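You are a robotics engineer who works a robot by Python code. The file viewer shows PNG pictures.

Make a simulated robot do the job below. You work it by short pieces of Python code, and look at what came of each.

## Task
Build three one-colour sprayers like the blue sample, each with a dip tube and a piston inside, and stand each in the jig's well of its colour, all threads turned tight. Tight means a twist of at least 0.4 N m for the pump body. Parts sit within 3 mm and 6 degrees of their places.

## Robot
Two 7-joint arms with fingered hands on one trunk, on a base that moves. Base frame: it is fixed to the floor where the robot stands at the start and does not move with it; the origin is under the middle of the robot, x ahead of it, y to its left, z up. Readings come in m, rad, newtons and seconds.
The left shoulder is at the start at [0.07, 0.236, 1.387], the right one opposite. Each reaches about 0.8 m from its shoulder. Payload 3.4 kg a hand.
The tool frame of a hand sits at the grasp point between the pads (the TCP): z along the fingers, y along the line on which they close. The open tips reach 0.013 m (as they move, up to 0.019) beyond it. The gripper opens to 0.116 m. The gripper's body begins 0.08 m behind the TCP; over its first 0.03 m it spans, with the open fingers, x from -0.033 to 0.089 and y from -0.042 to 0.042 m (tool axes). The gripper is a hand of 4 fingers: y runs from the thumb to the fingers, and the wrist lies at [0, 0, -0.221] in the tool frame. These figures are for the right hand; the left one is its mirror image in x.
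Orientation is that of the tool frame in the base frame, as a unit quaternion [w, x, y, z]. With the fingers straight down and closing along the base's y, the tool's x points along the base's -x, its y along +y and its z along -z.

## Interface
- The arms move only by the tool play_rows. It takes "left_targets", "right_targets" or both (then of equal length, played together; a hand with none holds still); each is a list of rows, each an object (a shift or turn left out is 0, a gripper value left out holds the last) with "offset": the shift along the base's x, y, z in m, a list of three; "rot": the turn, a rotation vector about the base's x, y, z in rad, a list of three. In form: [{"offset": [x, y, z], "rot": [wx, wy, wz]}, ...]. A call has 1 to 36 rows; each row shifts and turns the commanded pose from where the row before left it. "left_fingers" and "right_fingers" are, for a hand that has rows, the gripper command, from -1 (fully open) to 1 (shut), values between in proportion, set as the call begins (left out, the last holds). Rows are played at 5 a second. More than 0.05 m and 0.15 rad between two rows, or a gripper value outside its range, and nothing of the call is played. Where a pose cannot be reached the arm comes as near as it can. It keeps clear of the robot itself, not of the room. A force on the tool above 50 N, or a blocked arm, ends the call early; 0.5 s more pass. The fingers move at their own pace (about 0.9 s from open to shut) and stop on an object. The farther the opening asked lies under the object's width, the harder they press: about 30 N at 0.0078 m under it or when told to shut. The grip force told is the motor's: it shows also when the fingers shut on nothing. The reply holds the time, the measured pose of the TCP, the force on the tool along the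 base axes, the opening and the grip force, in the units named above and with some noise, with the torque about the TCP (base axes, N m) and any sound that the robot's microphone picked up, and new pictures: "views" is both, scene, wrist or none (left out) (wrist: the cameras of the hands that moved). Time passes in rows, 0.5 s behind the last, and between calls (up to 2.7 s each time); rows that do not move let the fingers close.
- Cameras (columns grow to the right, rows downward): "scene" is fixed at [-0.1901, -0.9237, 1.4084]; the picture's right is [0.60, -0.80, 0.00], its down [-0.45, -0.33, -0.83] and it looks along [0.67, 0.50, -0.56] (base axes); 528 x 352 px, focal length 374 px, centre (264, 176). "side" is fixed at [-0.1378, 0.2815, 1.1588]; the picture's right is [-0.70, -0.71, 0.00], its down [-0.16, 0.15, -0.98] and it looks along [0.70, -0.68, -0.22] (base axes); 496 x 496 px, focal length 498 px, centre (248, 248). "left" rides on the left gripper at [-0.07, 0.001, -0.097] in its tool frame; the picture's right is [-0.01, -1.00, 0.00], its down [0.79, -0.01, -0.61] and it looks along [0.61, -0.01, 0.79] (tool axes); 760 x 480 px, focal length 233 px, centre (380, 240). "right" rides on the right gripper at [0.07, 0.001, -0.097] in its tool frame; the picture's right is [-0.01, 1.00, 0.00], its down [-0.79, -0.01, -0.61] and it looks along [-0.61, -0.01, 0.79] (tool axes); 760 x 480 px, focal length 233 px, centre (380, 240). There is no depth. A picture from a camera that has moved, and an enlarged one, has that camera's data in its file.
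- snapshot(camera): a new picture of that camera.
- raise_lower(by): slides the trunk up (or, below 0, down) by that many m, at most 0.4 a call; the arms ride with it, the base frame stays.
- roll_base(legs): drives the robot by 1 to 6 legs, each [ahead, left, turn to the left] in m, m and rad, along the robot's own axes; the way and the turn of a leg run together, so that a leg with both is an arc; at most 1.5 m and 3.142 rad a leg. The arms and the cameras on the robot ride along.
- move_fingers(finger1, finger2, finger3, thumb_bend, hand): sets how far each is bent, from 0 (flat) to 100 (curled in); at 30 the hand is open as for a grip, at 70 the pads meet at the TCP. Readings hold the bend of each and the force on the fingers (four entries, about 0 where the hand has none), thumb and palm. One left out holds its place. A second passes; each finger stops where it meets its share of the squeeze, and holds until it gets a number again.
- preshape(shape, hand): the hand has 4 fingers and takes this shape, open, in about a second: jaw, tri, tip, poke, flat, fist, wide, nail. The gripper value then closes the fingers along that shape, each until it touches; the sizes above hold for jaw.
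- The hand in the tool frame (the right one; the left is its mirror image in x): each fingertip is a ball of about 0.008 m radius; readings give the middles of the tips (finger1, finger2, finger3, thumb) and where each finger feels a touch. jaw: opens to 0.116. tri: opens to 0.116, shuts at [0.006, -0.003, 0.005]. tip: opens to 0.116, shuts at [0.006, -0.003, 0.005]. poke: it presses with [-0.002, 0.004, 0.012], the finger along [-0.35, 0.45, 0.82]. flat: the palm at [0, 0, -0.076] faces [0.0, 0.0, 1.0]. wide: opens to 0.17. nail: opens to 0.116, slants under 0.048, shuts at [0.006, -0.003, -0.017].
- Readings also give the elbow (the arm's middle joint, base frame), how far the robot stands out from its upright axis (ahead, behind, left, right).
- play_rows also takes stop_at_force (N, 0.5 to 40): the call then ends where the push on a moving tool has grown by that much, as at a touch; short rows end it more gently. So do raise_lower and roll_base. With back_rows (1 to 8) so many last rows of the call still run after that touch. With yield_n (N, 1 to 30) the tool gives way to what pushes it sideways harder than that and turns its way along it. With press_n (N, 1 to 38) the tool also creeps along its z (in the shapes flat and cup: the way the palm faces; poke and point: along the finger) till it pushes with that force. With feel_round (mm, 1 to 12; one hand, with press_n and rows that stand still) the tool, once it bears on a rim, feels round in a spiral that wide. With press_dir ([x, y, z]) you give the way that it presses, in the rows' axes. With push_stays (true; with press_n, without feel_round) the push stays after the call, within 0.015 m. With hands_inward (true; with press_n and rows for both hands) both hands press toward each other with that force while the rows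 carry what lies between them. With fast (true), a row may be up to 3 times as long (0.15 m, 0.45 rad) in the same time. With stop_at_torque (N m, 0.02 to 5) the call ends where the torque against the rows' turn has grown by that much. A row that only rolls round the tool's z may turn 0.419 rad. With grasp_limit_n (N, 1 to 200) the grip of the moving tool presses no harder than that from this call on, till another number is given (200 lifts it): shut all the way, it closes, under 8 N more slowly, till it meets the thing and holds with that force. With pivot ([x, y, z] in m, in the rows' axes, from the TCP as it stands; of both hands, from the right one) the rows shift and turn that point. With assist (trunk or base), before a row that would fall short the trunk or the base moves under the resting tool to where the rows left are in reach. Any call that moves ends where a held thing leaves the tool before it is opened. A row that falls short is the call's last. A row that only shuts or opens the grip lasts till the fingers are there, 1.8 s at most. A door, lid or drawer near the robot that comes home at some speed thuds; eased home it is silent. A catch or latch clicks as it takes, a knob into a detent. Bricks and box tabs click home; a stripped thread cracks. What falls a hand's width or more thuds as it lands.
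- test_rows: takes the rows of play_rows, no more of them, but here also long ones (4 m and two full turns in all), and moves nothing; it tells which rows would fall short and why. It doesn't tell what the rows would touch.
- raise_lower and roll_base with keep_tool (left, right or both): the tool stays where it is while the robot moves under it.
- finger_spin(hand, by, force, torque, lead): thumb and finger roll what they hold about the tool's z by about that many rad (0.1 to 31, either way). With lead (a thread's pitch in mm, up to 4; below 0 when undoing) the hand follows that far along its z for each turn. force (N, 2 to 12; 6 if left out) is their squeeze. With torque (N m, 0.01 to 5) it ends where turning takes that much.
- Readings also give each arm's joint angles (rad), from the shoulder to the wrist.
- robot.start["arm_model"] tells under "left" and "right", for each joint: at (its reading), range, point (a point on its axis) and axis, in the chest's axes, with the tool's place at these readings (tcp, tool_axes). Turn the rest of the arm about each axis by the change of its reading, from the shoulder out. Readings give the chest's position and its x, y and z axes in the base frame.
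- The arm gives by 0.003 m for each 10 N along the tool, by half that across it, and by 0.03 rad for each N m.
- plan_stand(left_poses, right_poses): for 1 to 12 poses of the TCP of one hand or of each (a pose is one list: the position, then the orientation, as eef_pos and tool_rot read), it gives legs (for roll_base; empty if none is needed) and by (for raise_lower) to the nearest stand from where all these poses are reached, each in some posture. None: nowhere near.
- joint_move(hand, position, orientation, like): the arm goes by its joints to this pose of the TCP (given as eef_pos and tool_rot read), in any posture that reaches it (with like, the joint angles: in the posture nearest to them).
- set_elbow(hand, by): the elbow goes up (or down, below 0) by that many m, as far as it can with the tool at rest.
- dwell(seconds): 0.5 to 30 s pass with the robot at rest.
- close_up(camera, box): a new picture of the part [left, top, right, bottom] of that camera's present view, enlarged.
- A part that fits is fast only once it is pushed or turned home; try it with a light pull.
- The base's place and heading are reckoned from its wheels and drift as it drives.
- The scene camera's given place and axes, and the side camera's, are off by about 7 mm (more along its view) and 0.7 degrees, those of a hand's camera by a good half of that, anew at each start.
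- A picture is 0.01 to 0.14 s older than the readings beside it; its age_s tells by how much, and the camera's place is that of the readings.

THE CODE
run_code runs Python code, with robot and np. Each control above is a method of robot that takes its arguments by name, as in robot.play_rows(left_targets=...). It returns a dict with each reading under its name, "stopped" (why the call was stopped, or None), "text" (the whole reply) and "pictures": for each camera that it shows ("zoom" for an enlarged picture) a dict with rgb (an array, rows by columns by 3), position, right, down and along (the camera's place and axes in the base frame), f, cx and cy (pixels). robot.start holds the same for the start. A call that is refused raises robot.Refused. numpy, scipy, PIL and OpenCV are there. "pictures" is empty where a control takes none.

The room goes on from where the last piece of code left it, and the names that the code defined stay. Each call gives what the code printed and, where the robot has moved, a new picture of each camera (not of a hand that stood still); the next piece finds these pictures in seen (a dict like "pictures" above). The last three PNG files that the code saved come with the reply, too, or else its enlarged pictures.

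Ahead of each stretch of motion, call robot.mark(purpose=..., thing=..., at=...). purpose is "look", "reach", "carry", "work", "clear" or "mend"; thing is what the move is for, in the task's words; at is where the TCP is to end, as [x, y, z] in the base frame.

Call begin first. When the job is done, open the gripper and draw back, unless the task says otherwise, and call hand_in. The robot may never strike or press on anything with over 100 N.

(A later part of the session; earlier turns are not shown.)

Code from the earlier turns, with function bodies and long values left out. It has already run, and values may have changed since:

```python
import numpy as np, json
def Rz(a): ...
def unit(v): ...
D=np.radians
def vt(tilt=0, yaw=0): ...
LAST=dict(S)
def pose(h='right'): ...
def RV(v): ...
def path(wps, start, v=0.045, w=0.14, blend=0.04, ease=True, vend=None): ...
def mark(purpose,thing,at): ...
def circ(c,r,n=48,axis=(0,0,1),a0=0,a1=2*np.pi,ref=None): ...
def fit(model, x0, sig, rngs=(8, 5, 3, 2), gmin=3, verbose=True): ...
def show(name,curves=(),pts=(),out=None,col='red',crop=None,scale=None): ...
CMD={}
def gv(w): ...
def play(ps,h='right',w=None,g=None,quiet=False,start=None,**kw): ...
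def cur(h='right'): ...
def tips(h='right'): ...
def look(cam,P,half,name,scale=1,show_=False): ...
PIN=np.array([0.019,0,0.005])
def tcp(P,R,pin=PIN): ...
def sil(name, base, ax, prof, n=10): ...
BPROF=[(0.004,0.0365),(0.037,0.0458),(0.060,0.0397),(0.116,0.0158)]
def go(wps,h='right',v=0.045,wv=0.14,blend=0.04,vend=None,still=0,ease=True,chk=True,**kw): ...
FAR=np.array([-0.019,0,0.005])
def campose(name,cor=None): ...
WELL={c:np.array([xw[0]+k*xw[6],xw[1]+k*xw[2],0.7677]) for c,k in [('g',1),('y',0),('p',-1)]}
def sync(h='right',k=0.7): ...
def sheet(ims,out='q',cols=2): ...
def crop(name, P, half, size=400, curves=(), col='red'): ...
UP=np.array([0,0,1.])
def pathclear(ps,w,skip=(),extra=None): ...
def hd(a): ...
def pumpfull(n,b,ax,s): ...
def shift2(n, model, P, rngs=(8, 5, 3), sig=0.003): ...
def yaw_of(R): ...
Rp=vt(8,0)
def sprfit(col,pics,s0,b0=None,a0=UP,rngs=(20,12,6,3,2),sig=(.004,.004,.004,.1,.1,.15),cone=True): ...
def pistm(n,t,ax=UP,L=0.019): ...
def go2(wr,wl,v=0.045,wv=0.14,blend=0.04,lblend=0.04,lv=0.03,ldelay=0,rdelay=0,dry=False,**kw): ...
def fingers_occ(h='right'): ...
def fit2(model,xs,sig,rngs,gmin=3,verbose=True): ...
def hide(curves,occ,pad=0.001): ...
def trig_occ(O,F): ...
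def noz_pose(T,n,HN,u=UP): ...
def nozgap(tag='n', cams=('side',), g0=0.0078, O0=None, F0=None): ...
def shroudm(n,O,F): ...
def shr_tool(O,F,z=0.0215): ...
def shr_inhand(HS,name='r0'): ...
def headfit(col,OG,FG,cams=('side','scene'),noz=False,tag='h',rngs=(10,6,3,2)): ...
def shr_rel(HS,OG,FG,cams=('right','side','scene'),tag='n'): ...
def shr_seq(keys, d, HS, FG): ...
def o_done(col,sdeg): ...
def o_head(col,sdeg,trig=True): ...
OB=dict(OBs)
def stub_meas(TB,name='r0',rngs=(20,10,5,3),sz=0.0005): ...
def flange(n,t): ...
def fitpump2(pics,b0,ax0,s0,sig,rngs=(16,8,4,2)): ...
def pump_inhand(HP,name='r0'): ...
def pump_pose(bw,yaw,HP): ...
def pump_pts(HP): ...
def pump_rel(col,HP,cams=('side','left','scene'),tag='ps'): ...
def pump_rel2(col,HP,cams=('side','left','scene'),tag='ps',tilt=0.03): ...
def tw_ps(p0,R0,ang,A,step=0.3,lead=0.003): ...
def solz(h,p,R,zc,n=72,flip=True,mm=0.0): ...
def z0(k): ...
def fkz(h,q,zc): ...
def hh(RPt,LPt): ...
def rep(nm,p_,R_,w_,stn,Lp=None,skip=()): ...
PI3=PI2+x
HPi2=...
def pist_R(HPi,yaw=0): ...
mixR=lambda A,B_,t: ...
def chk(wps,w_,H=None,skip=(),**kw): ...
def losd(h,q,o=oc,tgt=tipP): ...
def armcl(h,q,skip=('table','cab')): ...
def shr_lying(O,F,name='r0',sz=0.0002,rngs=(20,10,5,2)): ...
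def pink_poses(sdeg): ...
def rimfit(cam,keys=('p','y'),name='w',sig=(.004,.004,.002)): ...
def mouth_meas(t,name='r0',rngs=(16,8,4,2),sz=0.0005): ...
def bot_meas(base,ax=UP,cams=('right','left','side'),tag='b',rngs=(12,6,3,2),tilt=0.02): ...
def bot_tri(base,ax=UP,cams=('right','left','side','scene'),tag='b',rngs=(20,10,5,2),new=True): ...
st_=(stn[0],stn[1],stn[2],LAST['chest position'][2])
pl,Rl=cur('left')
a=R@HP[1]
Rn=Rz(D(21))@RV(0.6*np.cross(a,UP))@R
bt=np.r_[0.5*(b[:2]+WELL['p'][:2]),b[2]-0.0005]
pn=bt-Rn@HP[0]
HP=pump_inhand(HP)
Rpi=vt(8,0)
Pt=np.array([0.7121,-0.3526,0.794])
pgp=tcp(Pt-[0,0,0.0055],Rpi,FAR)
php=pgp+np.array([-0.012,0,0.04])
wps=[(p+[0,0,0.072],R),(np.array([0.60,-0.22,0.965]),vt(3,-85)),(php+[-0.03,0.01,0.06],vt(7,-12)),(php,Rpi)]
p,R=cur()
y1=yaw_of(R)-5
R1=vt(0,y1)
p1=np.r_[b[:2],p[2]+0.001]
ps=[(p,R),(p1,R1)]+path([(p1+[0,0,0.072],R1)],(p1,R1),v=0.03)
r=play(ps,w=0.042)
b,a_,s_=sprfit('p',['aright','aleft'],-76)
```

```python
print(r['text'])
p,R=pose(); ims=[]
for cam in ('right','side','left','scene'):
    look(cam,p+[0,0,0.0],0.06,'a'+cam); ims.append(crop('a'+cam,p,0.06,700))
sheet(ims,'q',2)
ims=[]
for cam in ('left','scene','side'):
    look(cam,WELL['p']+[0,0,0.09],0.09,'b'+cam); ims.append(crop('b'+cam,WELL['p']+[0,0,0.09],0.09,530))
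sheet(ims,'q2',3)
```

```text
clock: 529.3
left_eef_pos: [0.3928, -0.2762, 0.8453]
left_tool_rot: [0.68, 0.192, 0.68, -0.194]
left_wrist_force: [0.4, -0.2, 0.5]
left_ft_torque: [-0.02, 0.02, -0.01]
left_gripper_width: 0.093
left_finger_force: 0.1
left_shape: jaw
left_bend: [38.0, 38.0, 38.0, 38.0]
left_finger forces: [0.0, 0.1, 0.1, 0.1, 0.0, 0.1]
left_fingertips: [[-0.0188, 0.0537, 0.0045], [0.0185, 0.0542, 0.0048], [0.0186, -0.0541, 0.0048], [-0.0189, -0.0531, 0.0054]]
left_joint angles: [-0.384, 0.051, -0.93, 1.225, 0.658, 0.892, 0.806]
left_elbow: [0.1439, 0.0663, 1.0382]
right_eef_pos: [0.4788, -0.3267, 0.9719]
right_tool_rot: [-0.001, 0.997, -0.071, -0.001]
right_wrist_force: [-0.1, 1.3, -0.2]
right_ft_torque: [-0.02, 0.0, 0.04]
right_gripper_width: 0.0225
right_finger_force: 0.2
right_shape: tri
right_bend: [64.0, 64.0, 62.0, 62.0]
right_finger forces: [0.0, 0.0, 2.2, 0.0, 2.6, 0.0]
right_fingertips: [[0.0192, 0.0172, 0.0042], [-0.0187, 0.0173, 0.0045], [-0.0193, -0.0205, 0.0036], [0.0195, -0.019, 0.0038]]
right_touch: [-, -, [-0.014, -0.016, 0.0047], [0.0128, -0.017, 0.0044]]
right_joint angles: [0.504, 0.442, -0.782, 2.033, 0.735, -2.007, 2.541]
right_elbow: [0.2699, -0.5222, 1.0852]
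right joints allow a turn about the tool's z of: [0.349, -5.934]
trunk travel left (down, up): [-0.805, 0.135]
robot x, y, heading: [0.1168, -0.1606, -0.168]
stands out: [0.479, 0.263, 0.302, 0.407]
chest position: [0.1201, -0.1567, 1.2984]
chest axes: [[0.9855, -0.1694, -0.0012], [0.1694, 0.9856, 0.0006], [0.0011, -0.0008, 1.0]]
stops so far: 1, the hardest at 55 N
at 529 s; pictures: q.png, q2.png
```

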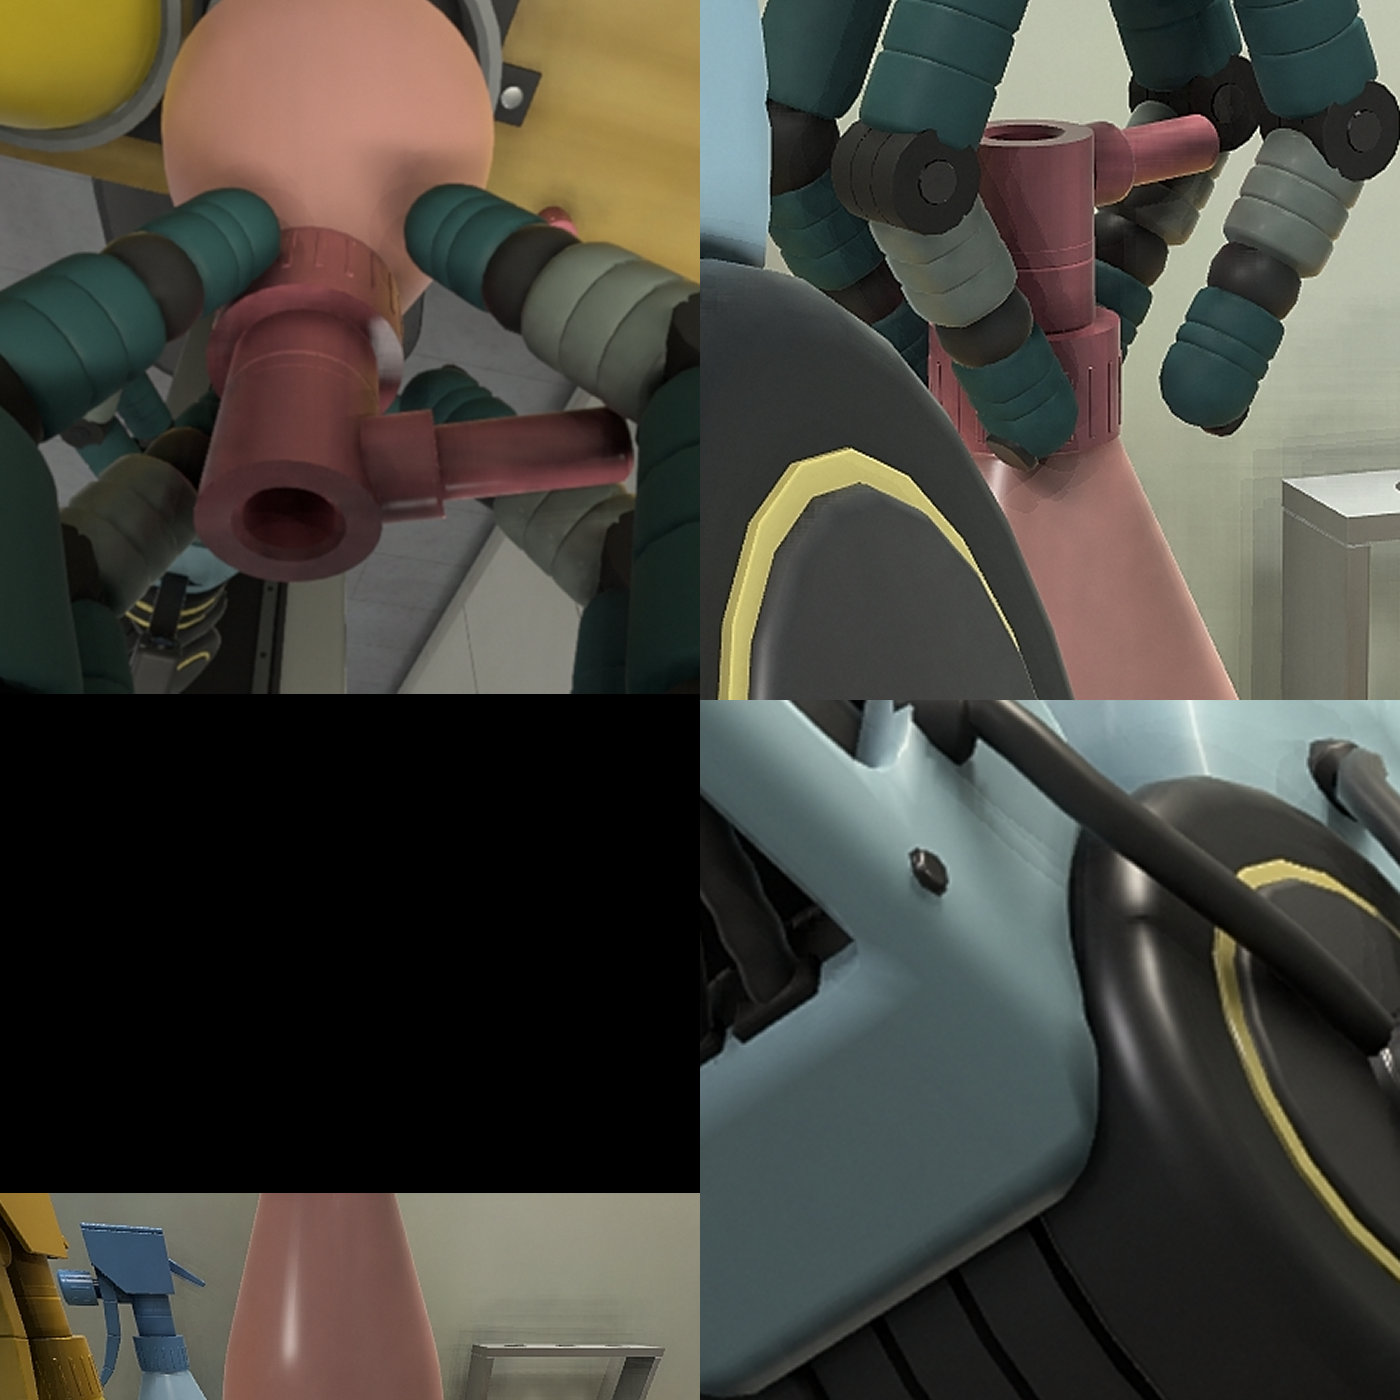

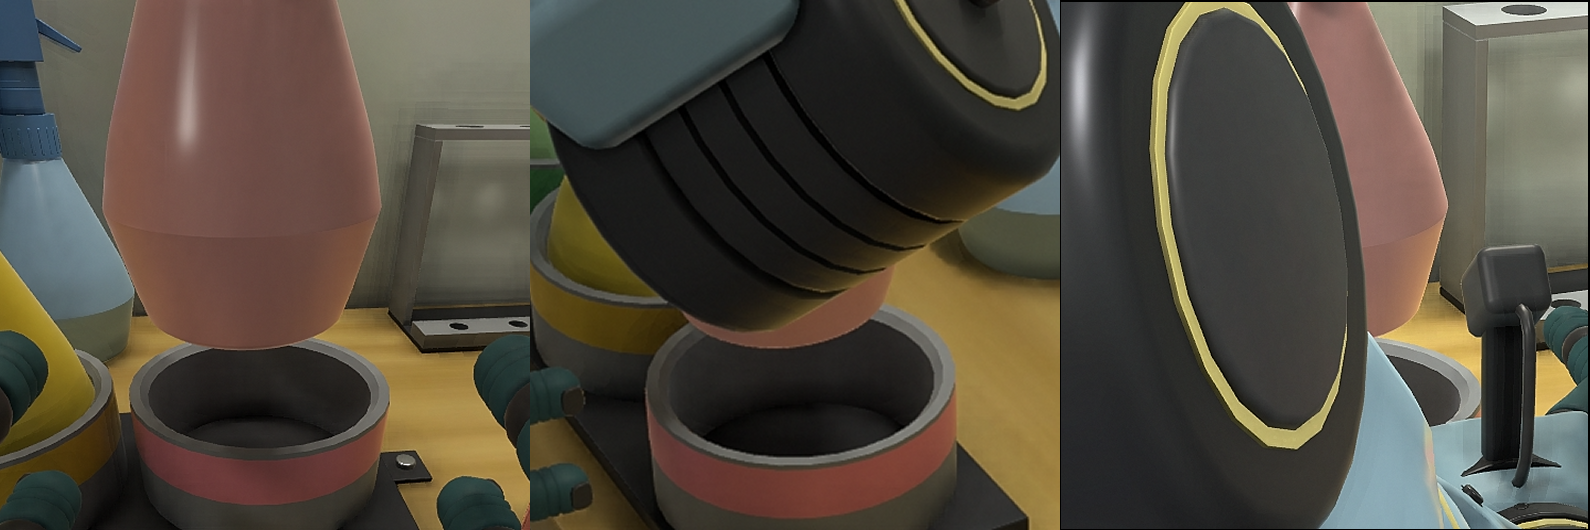

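```python
rs=robot.snapshot(camera='right'); print({k:rs[k] for k in rs if k in('clock','right_gripper_width','right_finger forces','right_fingertips')})
p,R=pose()
HPx=(np.array([0,-0.0074,0.012]),unit([0,-0.05,-1.]),unit([0.15,1,0]))
b0=p+R@HPx[0]; look('right',b0+[0,0,0.03],0.05,'r0')
b,a_,s_,mm=fitpump2(['r0','aside'],b0,R@HPx[1],R@HPx[2],(.002,.002,.002,.06,.06,.1),(20,12,6,3,2)); print(b,a_,np.degrees(np.arctan2(s_[1],s_[0])))
occ=np.concatenate([fingers_occ(h) for h in ('right','left')])
def botm(x):
    a=unit(a_+np.r_[x[0],x[1],0]); bb=b+x[2:5]-a*0.1165; o=[]
    for n in ('bleft','r0'):
        o+=sil(n,bb,a,[(0.002,0.0365),(0.036,0.0457)],10)+sil(n,bb,a,BPROF[1:],10) if n=='bleft' else []
    o+=[('bscene',circ(bb,0.036,24,a,-1.0,1.0,campose('bscene')[0]-bb))]
    o+=[('bleft',circ(bb,0.036,24,a,-1.2,1.2,campose('bleft')[0]-bb))]
    return o
x=fit(botm,np.zeros(5),[.04,.04,.001,.001,.001],rngs=(20,12,6,3)); a=unit(a_+np.r_[x[0],x[1],0]); bb=b+x[2:5]-a*0.1165
print('base rel well',np.round(1000*(bb-WELL['p']),1),'axis',a,'collar rel well',np.round(1000*(b-WELL['p']),1))
m_=botm(x)
sheet([crop('r0',b+a_*0.03,0.05,400,[C for k,C in mm if k=='r0']),crop('aside',b+a_*0.02,0.05,400,[C for k,C in mm if k=='aside'])]+[crop(n,WELL['p']+[0,0,0.09],0.09,400,[C for k,C in m_ if k==n]) for n in('bleft','bscene')],'q',4)
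```

```text
{}
fit [-0.  -1.8 -1. ] [-3.1 -0.3  0.9] [] inliers 0.33
[ 0.5678 -0.0969  0.959 ] [-0.0176  0.1001  0.9948] -64.80009883475331
fit [-0.0281 -0.0441 -0.0033  0.0068  0.0004] inliers 0.56
base rel well [-0.7  6.  75.4] axis [-0.0458  0.0561  0.9974] collar rel well [ -2.8   5.7 191.3]
at 529 s; pictures: q.png
```

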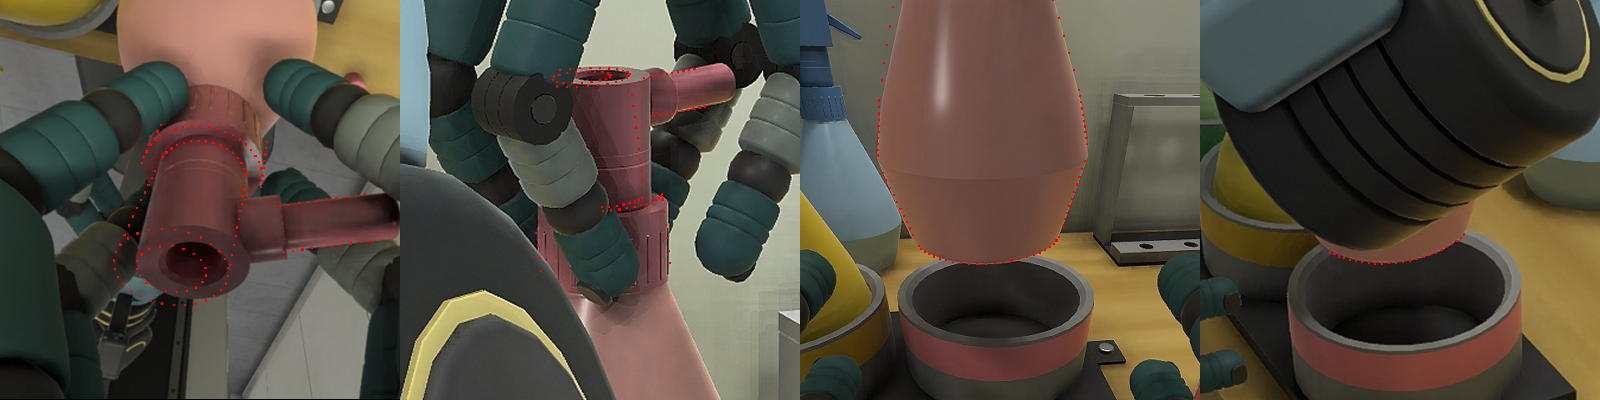

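```python
print(BPROF)
Wp=WELL['p']; sh={}
for n in ('bleft','bscene'):
    rm=lambda d:[(n,circ(Wp+[0,0,0.0449]+d,0.0525,40,UP,-2.0,2.0,campose(n)[0]-Wp))]
    xa,e1,e2=shift2(n,rm,Wp+[0,0,0.045],rngs=(12,6,3,2)); sh[n]=e1*xa[0]+e2*xa[1]; print(n,np.round(1000*xa,1))
def un(x): a=unit(UP+np.r_[x[3],x[4],0]); return Wp+[0,0.007,0.0735]+x[:3],a,unit(hd(D(-66)+x[5])-a*(a@hd(D(-66)+x[5])))
def mod(x):
    bb,a,s=un(x); b=bb+a*0.1165
    o=[(k,C+sh[k]) for k,C in sil('bleft',bb,a,[(0.002,0.0365),(0.036,0.0457)],10)+sil('bleft',bb,a,[(0.040,0.0452),(0.06,0.0385),(0.092,0.0261)],10)+[('bscene',circ(bb,0.036,24,a,-1.0,1.0,campose('bscene')[0]-bb)),('bleft',circ(bb,0.036,24,a,-1.2,1.2,campose('bleft')[0]-bb))]]
    o+=hide(pumpfull('r0',b,a,s)+[('r0',circ(b+a*0.052,0.0073,20,a))],fingers_occ(),0.0)
    return o
x=np.zeros(6)
def mod2(x0):
    L=mod(x0); bb,a,s=un(x0); F0=np.array([s,np.cross(a,s),a]).T; Lc=[(n,(C-bb)@F0) for n,C in L]
    def m(x): bb,a,s=un(x); F=np.array([s,np.cross(a,s),a]).T; return [(n,bb+C@F.T) for n,C in Lc]
    return m
for k in range(2):
    m=mod2(x); x=fit2(m,x,[.004,.004,.002,.04,.04,.1],(30,16,8,4,2) if k==0 else (8,4,2))
bb,a,s=un(x); print('base rel well',np.round(1000*(bb-Wp),1),'axis',a,'spout',np.degrees(np.arctan2(s[1],s[0])),'collar in tool',np.round(1000*R.T@(bb+a*0.1165-p),1))
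m_=m(x)
sheet([crop('r0',bb+a*0.145,0.05,530,[C for k,C in m_ if k=='r0'])]+[crop(n,WELL['p']+[0,0,0.09],0.09,530,[C for k,C in m_ if k==n]+[circ(Wp+[0,0,0.0449]+sh[n],0.0525,40)]) for n in('bleft','bscene')],'q',3)
```

```text
[(0.004, 0.0365), (0.037, 0.0458), (0.06, 0.0397), (0.116, 0.0158)]
bleft [-1.7  0. ]
bscene [-0.2  2. ]
fit [-2.  -0.9  0.5] [-0.   1.  -0.3] [] inliers 0.59
fit [-2.  -0.9  0.5] [-0.   1.  -0.3] [] inliers 0.59
base rel well [-2.   6.1 74. ] axis [-0.0004  0.0175  0.9998] spout -66.26964625390264 collar in tool [ 0.7 -6.9 13.7]
at 529 s; pictures: q.png
```

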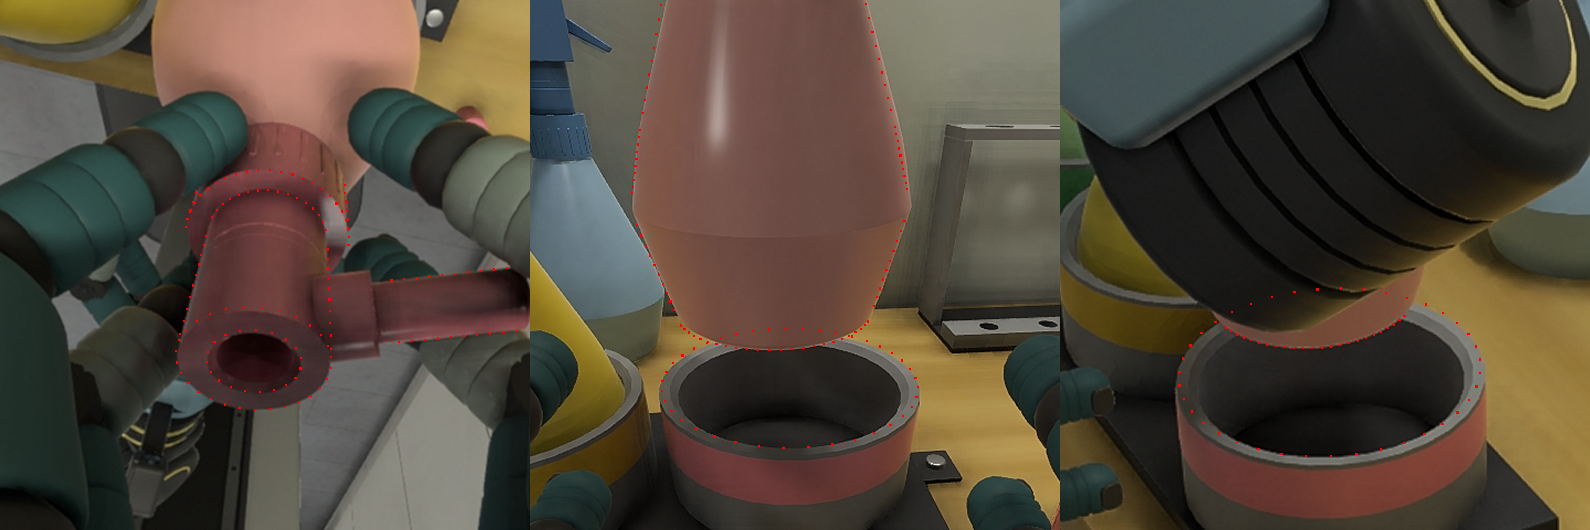

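```python
p,R=cur(); dxy=np.array([0.0015,-0.0065,0])
mark('mend','bottle',p+dxy-[0,0,0.074])
r=go([(p+dxy-[0,0,0.018],R),(p+dxy-[0,0,0.064],R)],v=0.014,blend=0.008); sync(); tips()
ims=[]
for cam in ('left','scene','side'):
    look(cam,WELL['p']+[0,0,0.07],0.09,'b'+cam); ims.append(crop('b'+cam,WELL['p']+[0,0,0.07],0.09,530))
sheet(ims,'q2',3)
```

```text
right t=531.4 p [ 0.5722 -0.1071  0.9076] z [-0.003  0.001 -1.   ] y [ 0.271 -0.963 -0.002] F [ 1.   0.2 -0.9] M [-0.04 -0.02 -0.03] w 0.0228 gf 0.9 
   q [ 0.46  0.51 -0.88  1.93  0.69 -1.8   2.51] elbow [ 0.452 -0.381  1.082] chest z 1.2989 stopped None
   >> right joints allow a turn about the tool's z of: [1.222, -5.934] | stops so far: 1, the hardest at 55 N
   err mm [0.5 0.6 0.3] rot [ 0.001  0.002 -0.008]
tips [[19.2, 17.2, 4.2], [-19.0, 17.6, 4.0], [-18.3, -18.8, 3.5], [19.5, -19.0, 3.8]] forces [0.1, 0.0, 2.2, 0.0, 2.4, 0.0] bend [64.0, 64.0, 62.0, 62.0]
at 531 s; pictures: scene, right, side, q2.png
```

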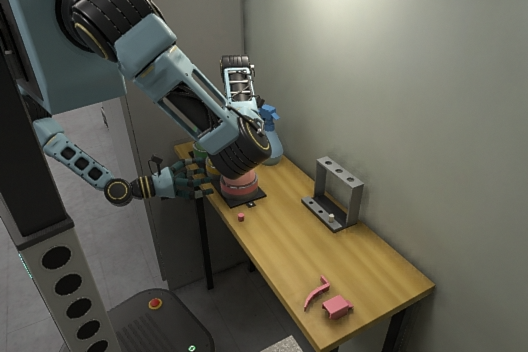

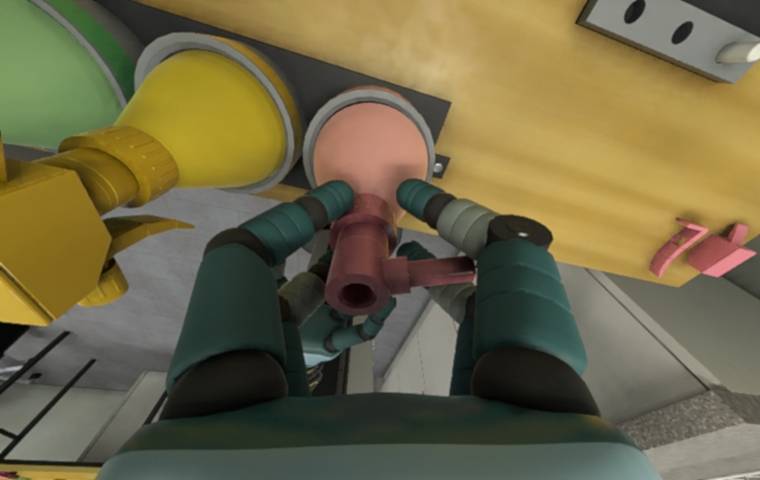

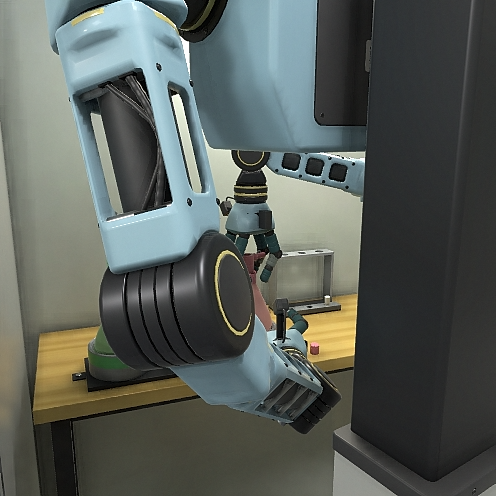

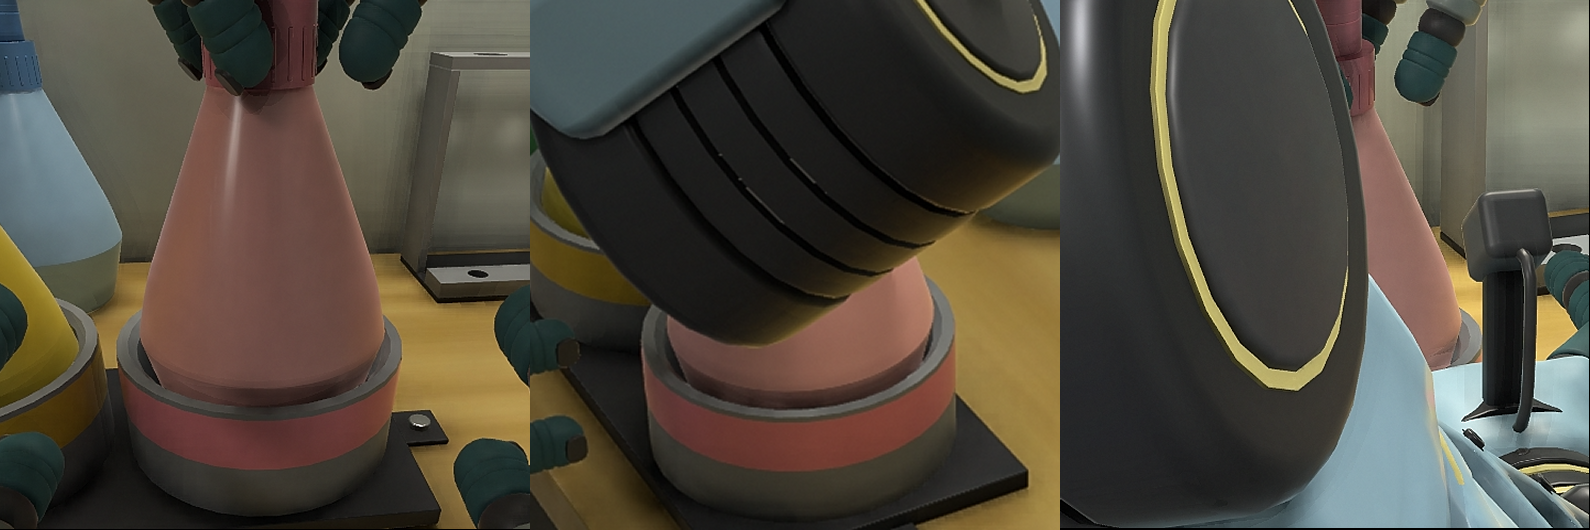

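```python
p,R=cur()
r=play([(p+[-0.0003,0.0003,-dz],R) for dz in (0.003,0.006,0.0085,0.0105,0.012,0.013)],stop_at_force=2.5); sync(); tips(); print(LAST.get('right_touch'))
ims=[]
for cam in ('left','side','right'):
    look(cam,WELL['p']+[0,0,0.12],0.05,'b'+cam); ims.append(crop('b'+cam,WELL['p']+[0,0,0.12],0.05,530))
sheet(ims,'q2',3)
```

```text
right t=533.2 p [ 0.5725 -0.1083  0.8972] z [-0.003  0.001 -1.   ] y [ 0.271 -0.963 -0.002] F [ 1.4  0.2 -1.3] M [-0.01 -0.    0.  ] w 0.0227 gf 0.9 
   q [ 0.44  0.51 -0.88  1.91  0.67 -1.77  2.5 ] elbow [ 0.443 -0.382  1.082] chest z 1.2989 stopped stopped in row 6 (right hand): the force on the tool changed by as much as was asked; the commanded pose now lies on the row's line, as far along as the tool got
   >> right joints allow a turn about the tool's z of: [1.222, -5.934] | stops so far: 1, the hardest at 55 N | stopped in row 6 (right hand): the force on the tool changed by as much as was asked; the commanded pose now lies on the row's line, as far along as the tool got
tips [[19.2, 17.2, 4.2], [-19.0, 17.6, 4.0], [-18.3, -18.8, 3.5], [18.2, -17.1, 4.3]] forces [0.1, 0.1, 1.3, 0.0, 1.3, 0.1] bend [64.0, 64.0, 62.0, 62.0]
[None, None, [-0.0129, -0.0148, 0.0034], [0.0124, -0.0165, 0.0042]]
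at 533 s; pictures: scene, right, side, q2.png
```

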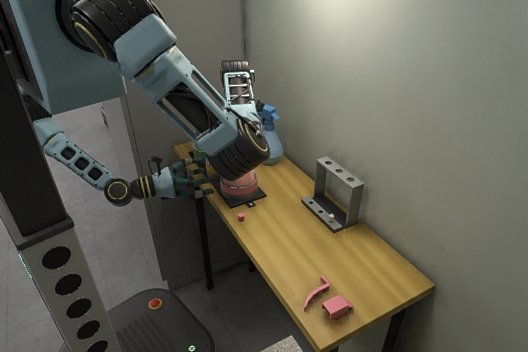

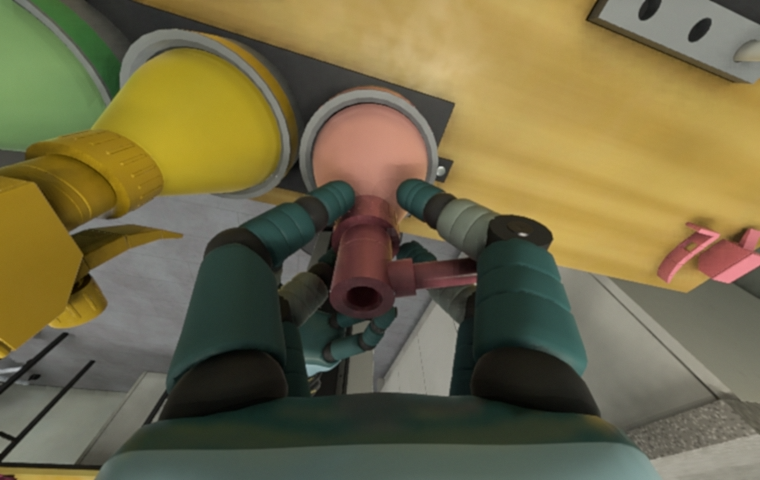

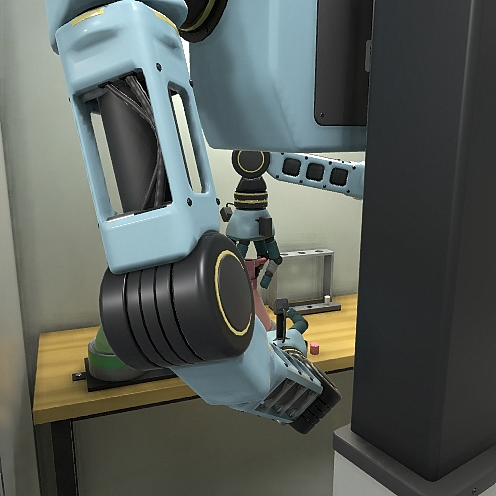

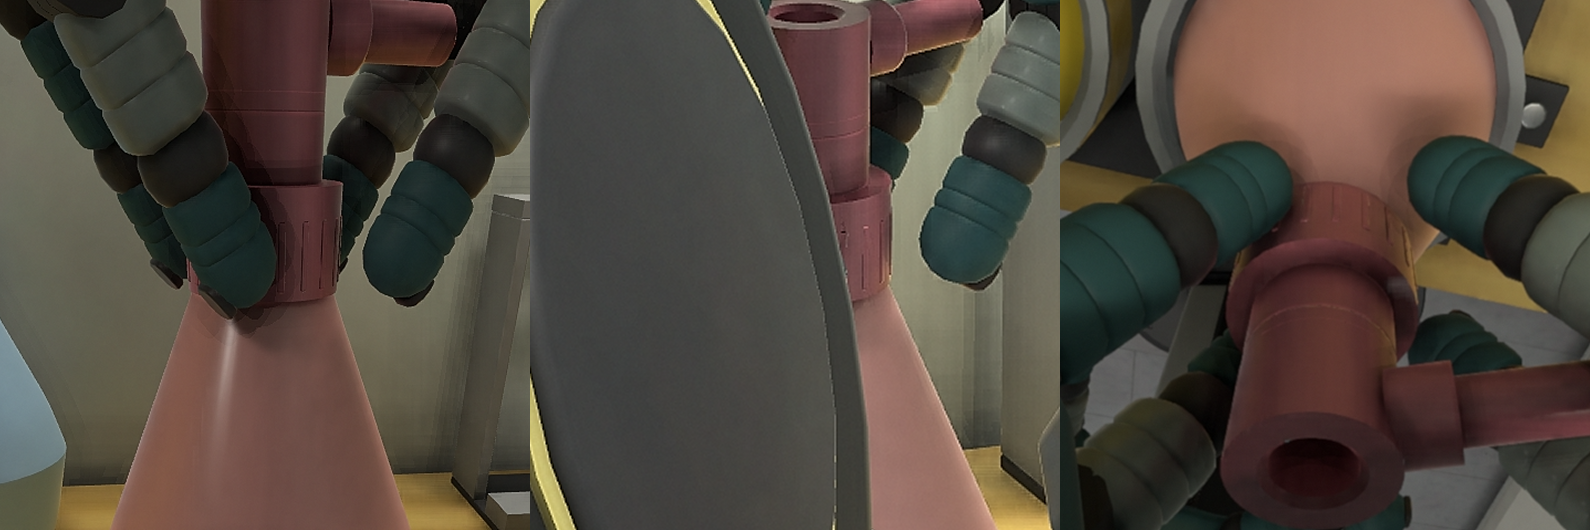

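```python
p,R=cur(); mark('clear','pump body',p-R[:,1]*0.005)
ps=[(p-R[:,1]*dy-[0,0,dz],R) for dy,dz in ((0.001,0.0012),(0.003,0.002),(0.005,0.002))]; ps+=[ps[-1]]
r=play(ps,w=0.06); sync(); tips(); print(LAST.get('right_touch'))
ims=[]
for cam in ('left','side','right'):
    look(cam,WELL['p']+[0,0,0.12],0.05,'b'+cam); ims.append(crop('b'+cam,WELL['p']+[0,0,0.12],0.05,530))
sheet(ims,'q2',3)
```

```text
right t=534.2 p [ 0.5691 -0.1029  0.8949] z [-0.003  0.001 -1.   ] y [ 0.271 -0.963 -0.002] F [-0.2 -1.   0.1] M [ 0.02 -0.    0.  ] w 0.0602 gf 0.0 
   q [ 0.44  0.49 -0.9   1.9   0.66 -1.77  2.5 ] elbow [ 0.443 -0.378  1.081] chest z 1.2989 stopped None
   >> right joints allow a turn about the tool's z of: [1.047, -5.934] | stops so far: 1, the hardest at 55 N
   err mm [-2.   0.6 -0.3] rot [0. 0. 0.]
tips [[18.3, 37.2, 5.8], [-19.3, 38.2, 5.0], [-18.8, -38.0, 4.7], [17.6, -38.6, 5.5]] forces [0.1, 0.0, 0.0, 0.1, 0.1, 0.0] bend [50.0, 49.0, 49.0, 49.0]
[None, None, [-0.0129, -0.0148, 0.0034], [0.0124, -0.0165, 0.0042]]
at 534 s; pictures: scene, right, side, q2.png
```

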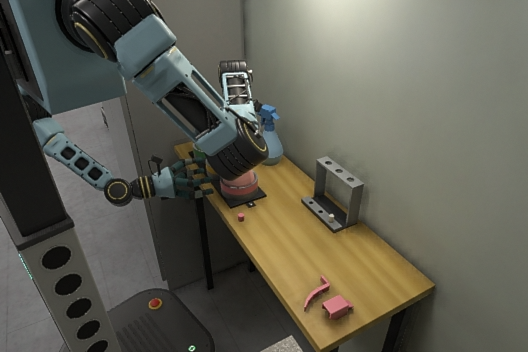

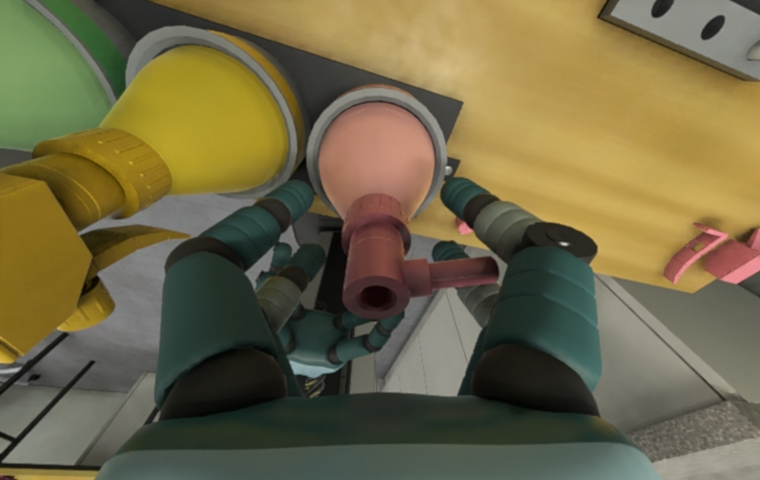

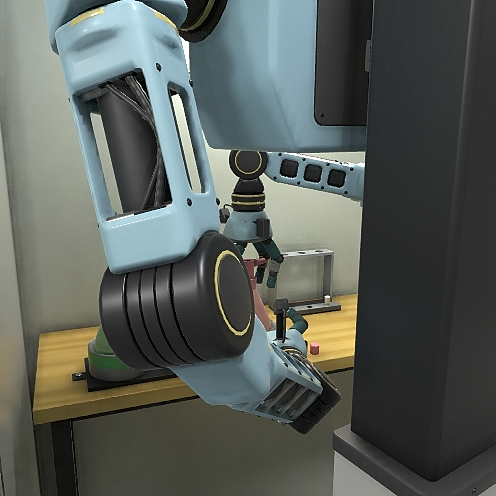

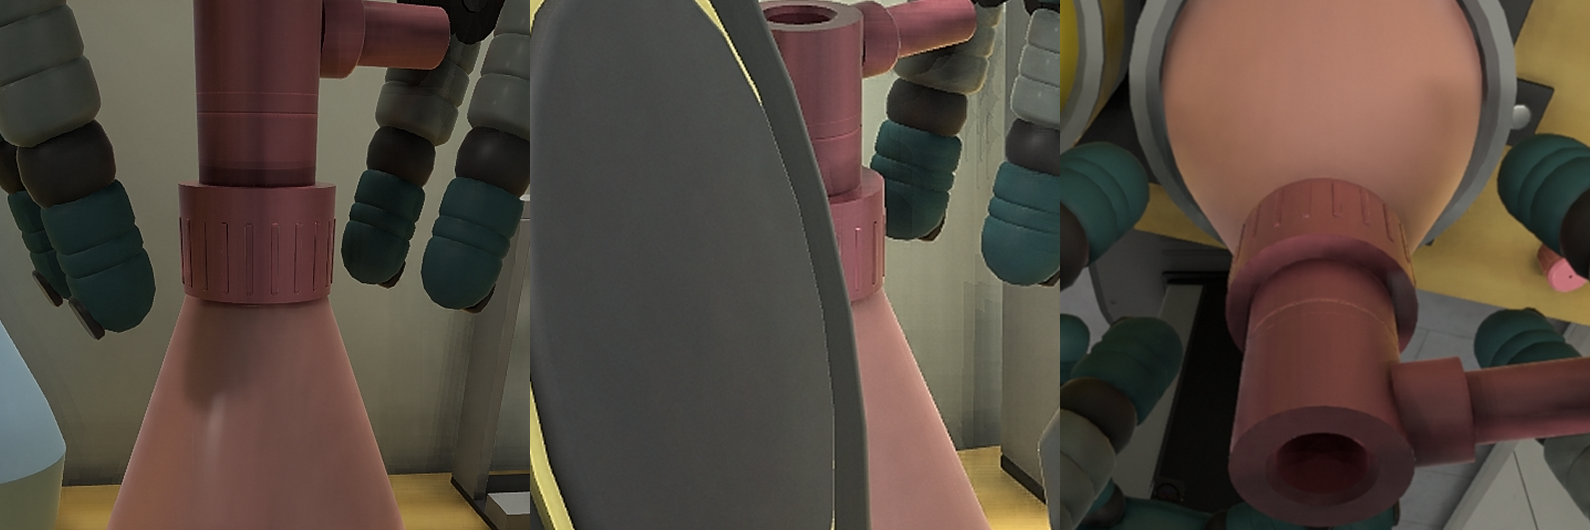

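```python
LAST.pop('right_touch',None)
look('right',WELL['p']+[0,0,0.145],0.05,'r0')
b,a_,s_,mm=fitpump2(['r0'],WELL['p']+[0,0,0.1165],UP,hd(D(-68)),(.002,.002,.001,.03,.03,.1)); SDp=np.degrees(np.arctan2(s_[1],s_[0])); print(np.round(1000*(b-WELL['p']),1),a_,SDp); show('r0',[C for _,C in mm])
OB['pbot']=o_head('p',SDp,trig=False)
p,R=cur(); R1=vt(0,SDp-90)
wps=[(np.r_[b[:2],0.92],R1),(np.r_[b[:2],0.972],R1),(np.array([0.60,-0.22,0.965]),vt(3,-85)),(php+[-0.03,0.01,0.06],vt(7,-12)),(php,Rpi)]
ps=chk(wps,0.06,blend=[0.01,0.015,0.05,0.04,0.02],w=0.148)
print([pathclear([q],0.06) for q in ps])
```

```text
fit [0.6 0.7 0.2] [ 0.4 -0.7  1.5] [] inliers 0.73
[  0.8   0.8 116.7] [-0.0118 -0.0063  0.9999] -66.52755466251988
23 hand {'pbot': 3} held None left 60
[0.6, 0.55, 0.49, 0.48, 0.46, 0.45, 0.44, 0.43, 0.42, 0.41, 0.41, 0.42, 0.43, 0.44, 0.46, 0.48, 0.5, 0.53, 0.56, 0.63, 0.75, 0.83, 0.87]
every row is in reach
[{'pbot': 3}, {'pbot': 5}, {'pbot': 29}, {'pbot': 24}, {'pbot': 20}, {'pbot': 19}, {'pbot': 21}, {'pbot': 28}, {}, {}, {}, {}, {}, {}, {}, {}, {}, {}, {}, {}, {}, {}, {}]
at 534 s; pictures: scene, side, r0.png
```

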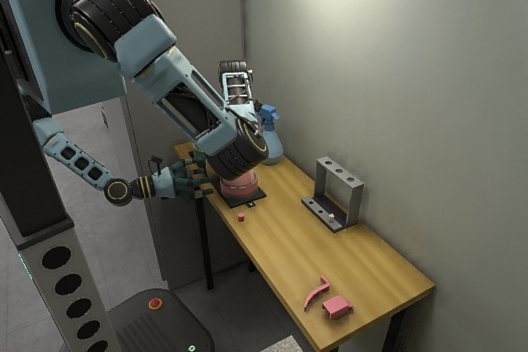

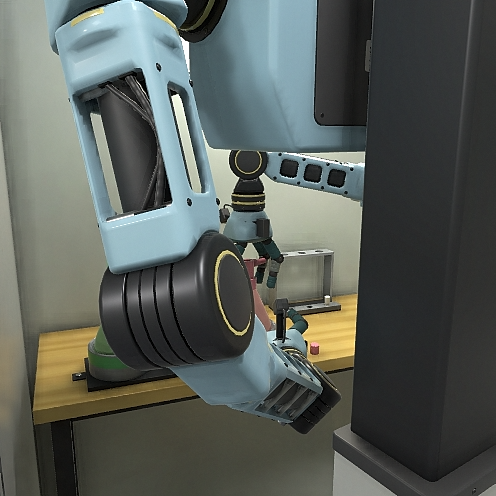

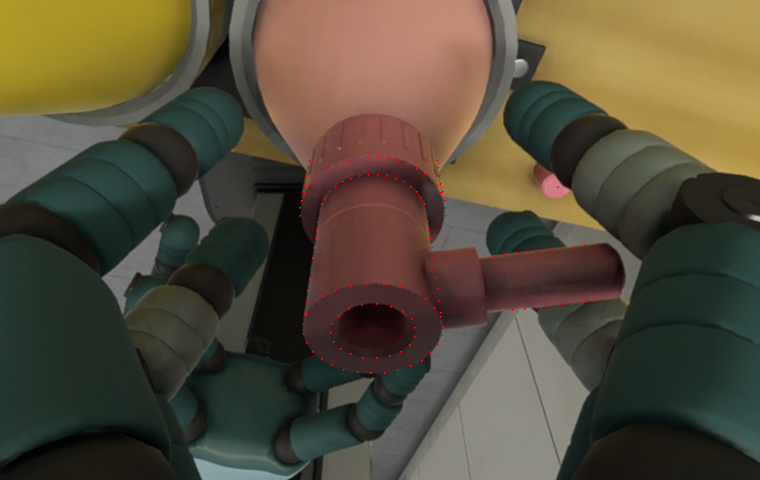

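```python
mark('clear','pump body',np.r_[b[:2],0.972])
ps=[(np.r_[b[:2],0.899],R1),(np.r_[b[:2],0.908],R1)]+path([(np.r_[b[:2],0.972],R1)],(np.r_[b[:2],0.908],R1),v=0.035)
r=play(ps); sync(); tips()
look('right',WELL['p']+[0,0,0.145],0.05,'r0')
b,a_,s_,mm=fitpump2(['r0'],b,UP,hd(D(SDp)),(.002,.002,.001,.03,.03,.1)); SDp=np.degrees(np.arctan2(s_[1],s_[0])); print(np.round(1000*(b-WELL['p']),1),a_,SDp); show('r0',[C for _,C in mm])
assert abs(b[2]-WELL['p'][2]-0.1165)<0.003 and max(LAST['right_finger forces'])<0.5
mark('reach','piston',pgp)
r=go(wps[2:],blend=[0.05,0.04,0.02],wv=0.148,w=0.019); sync()
look('right',Pt-[0,0,0.008],0.025,'r1')
m0=hide(pistm('r1',Pt),fingers_occ(),-0.001); x=fit(lambda x:[(n,C+x) for n,C in m0],np.zeros(3),[.003,.003,.0005],rngs=(20,10,5,3)); Pt2=Pt+x; print(Pt2); show('r1',[C+x for _,C in m0])
```

```text
right t=536.2 p [ 0.5747 -0.1019  0.9721] z [ 0.004 -0.    -1.   ] y [ 0.396 -0.918  0.002] F [ 0.7 -0.3  0. ] M [-0.01 -0.   -0.02] w 0.0601 gf 0.0 
   q [ 0.63  0.53 -0.91  2.02  0.87 -1.92  2.5 ] elbow [ 0.48  -0.379  1.109] chest z 1.2982 stopped None
   >> right joints allow a turn about the tool's z of: [0.524, -5.76] | stops so far: 1, the hardest at 55 N
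   err mm [ 3.3 -0.2  0.1] rot [-0.    -0.004 -0.003]
tips [[18.3, 37.2, 5.8], [-19.3, 38.2, 5.0], [-18.8, -38.0, 4.7], [17.6, -38.6, 5.5]] forces [0.0, 0.1, 0.1, 0.1, 0.0, 0.0] bend [50.0, 49.0, 49.0, 49.0]
fit [-0.2  0.  -0. ] [ 0.5 -0.5 -0.1] [] inliers 0.84
[  0.8   1.  116.7] [-0.009  -0.0087  0.9999] -66.65893528315783
right t=540.9 p [ 0.6783 -0.3531  0.8311] z [ 0.134  0.002 -0.991] y [0.001 1.    0.002] F [-0.1  0.5  0.5] M [-0.02 -0.02  0.03] w 0.0182 gf 0.0 
   q [ 0.64  1.18 -1.22  1.66  1.05 -1.   -0.74] elbow [ 0.439 -0.517  1.2  ] chest z 1.2997 stopped None
   >> right joints allow a turn about the tool's z of: [3.84, -2.269] | stops so far: 1, the hardest at 55 N
   err mm [-2.3 -0.5  0.3] rot [ 0.002  0.005 -0.001]
fit [0.0025 0.0008 0.0003] inliers 0.98
[ 0.7146 -0.3518  0.7943]
at 541 s; pictures: scene, right, side, r0.png, r1.png
```

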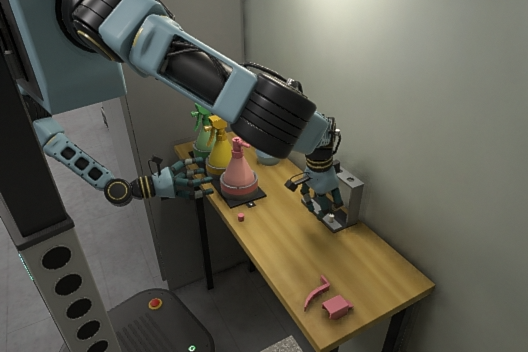

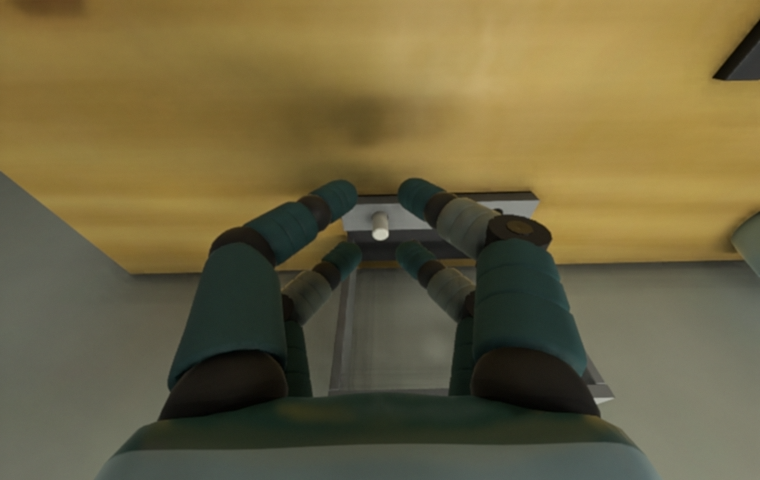

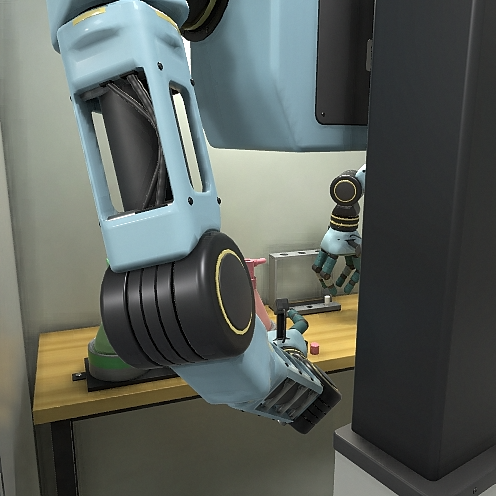

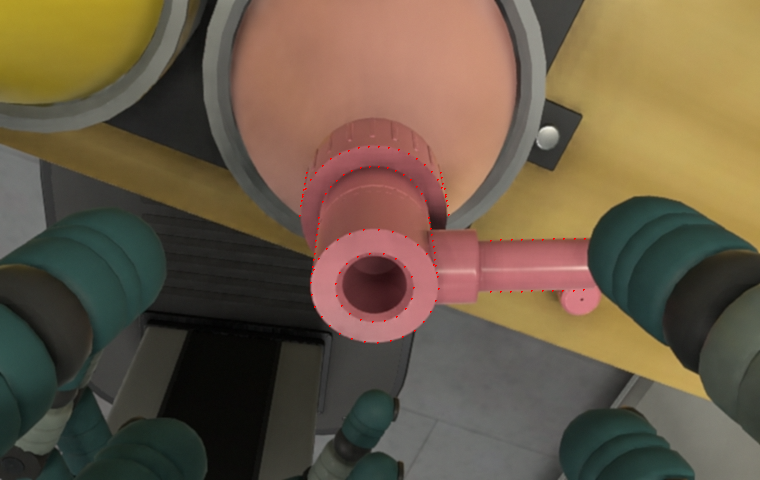

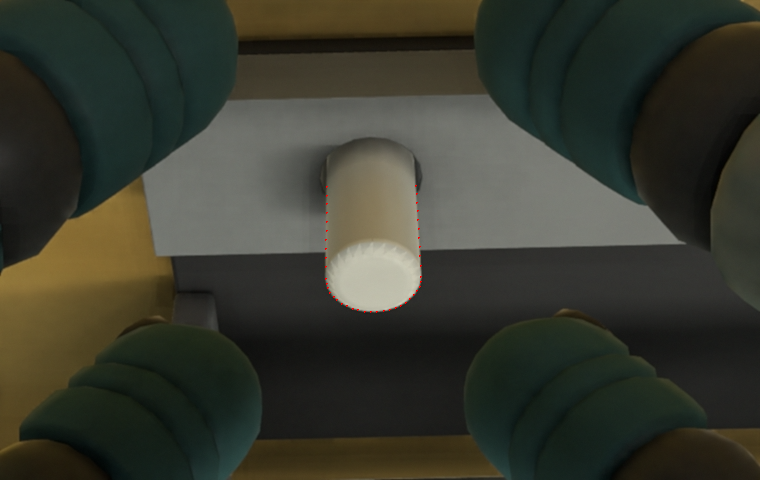

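```python
print(LAST['clock'],cur(),Pt2,LAST['right_gripper_width'])
look('right',Pt2-[0,0,0.008],0.025,'r1')
m0=hide(pistm('r1',Pt2),fingers_occ(),-0.001); x=fit(lambda x:[(n,C+x) for n,C in m0],np.zeros(3),[.003,.003,.0005],rngs=(20,10,5,3)); print(Pt2+x)
pgp=tcp(Pt2-[0.0005,0,0.0055],Rpi,FAR); print(pgp)
wps=[(pgp+[0,0,0.018],Rpi),(pgp,Rpi)]
ps=chk(wps,0.019,v=0.018,blend=0.008)
```

```text
540.9 (array([ 0.679 , -0.3529,  0.831 ]), array([[-0.9905,  0.0004,  0.1374],
       [ 0.0005,  1.    ,  0.0006],
       [-0.1374,  0.0007, -0.9905]])) [ 0.7146 -0.3518  0.7943] 0.0182
fit [-0.0001 -0.      0.0001] inliers 1.00
[ 0.7144 -0.3518  0.7944]
[ 0.6946 -0.3518  0.7911]
5 hand {'table': 15, 'rack': 7, 'pis': 3} held None left 223
[0.88, 0.84, 0.8, 0.78, 0.77]
every row is in reach
at 541 s; pictures: scene, side, 1606_zoom.png
```

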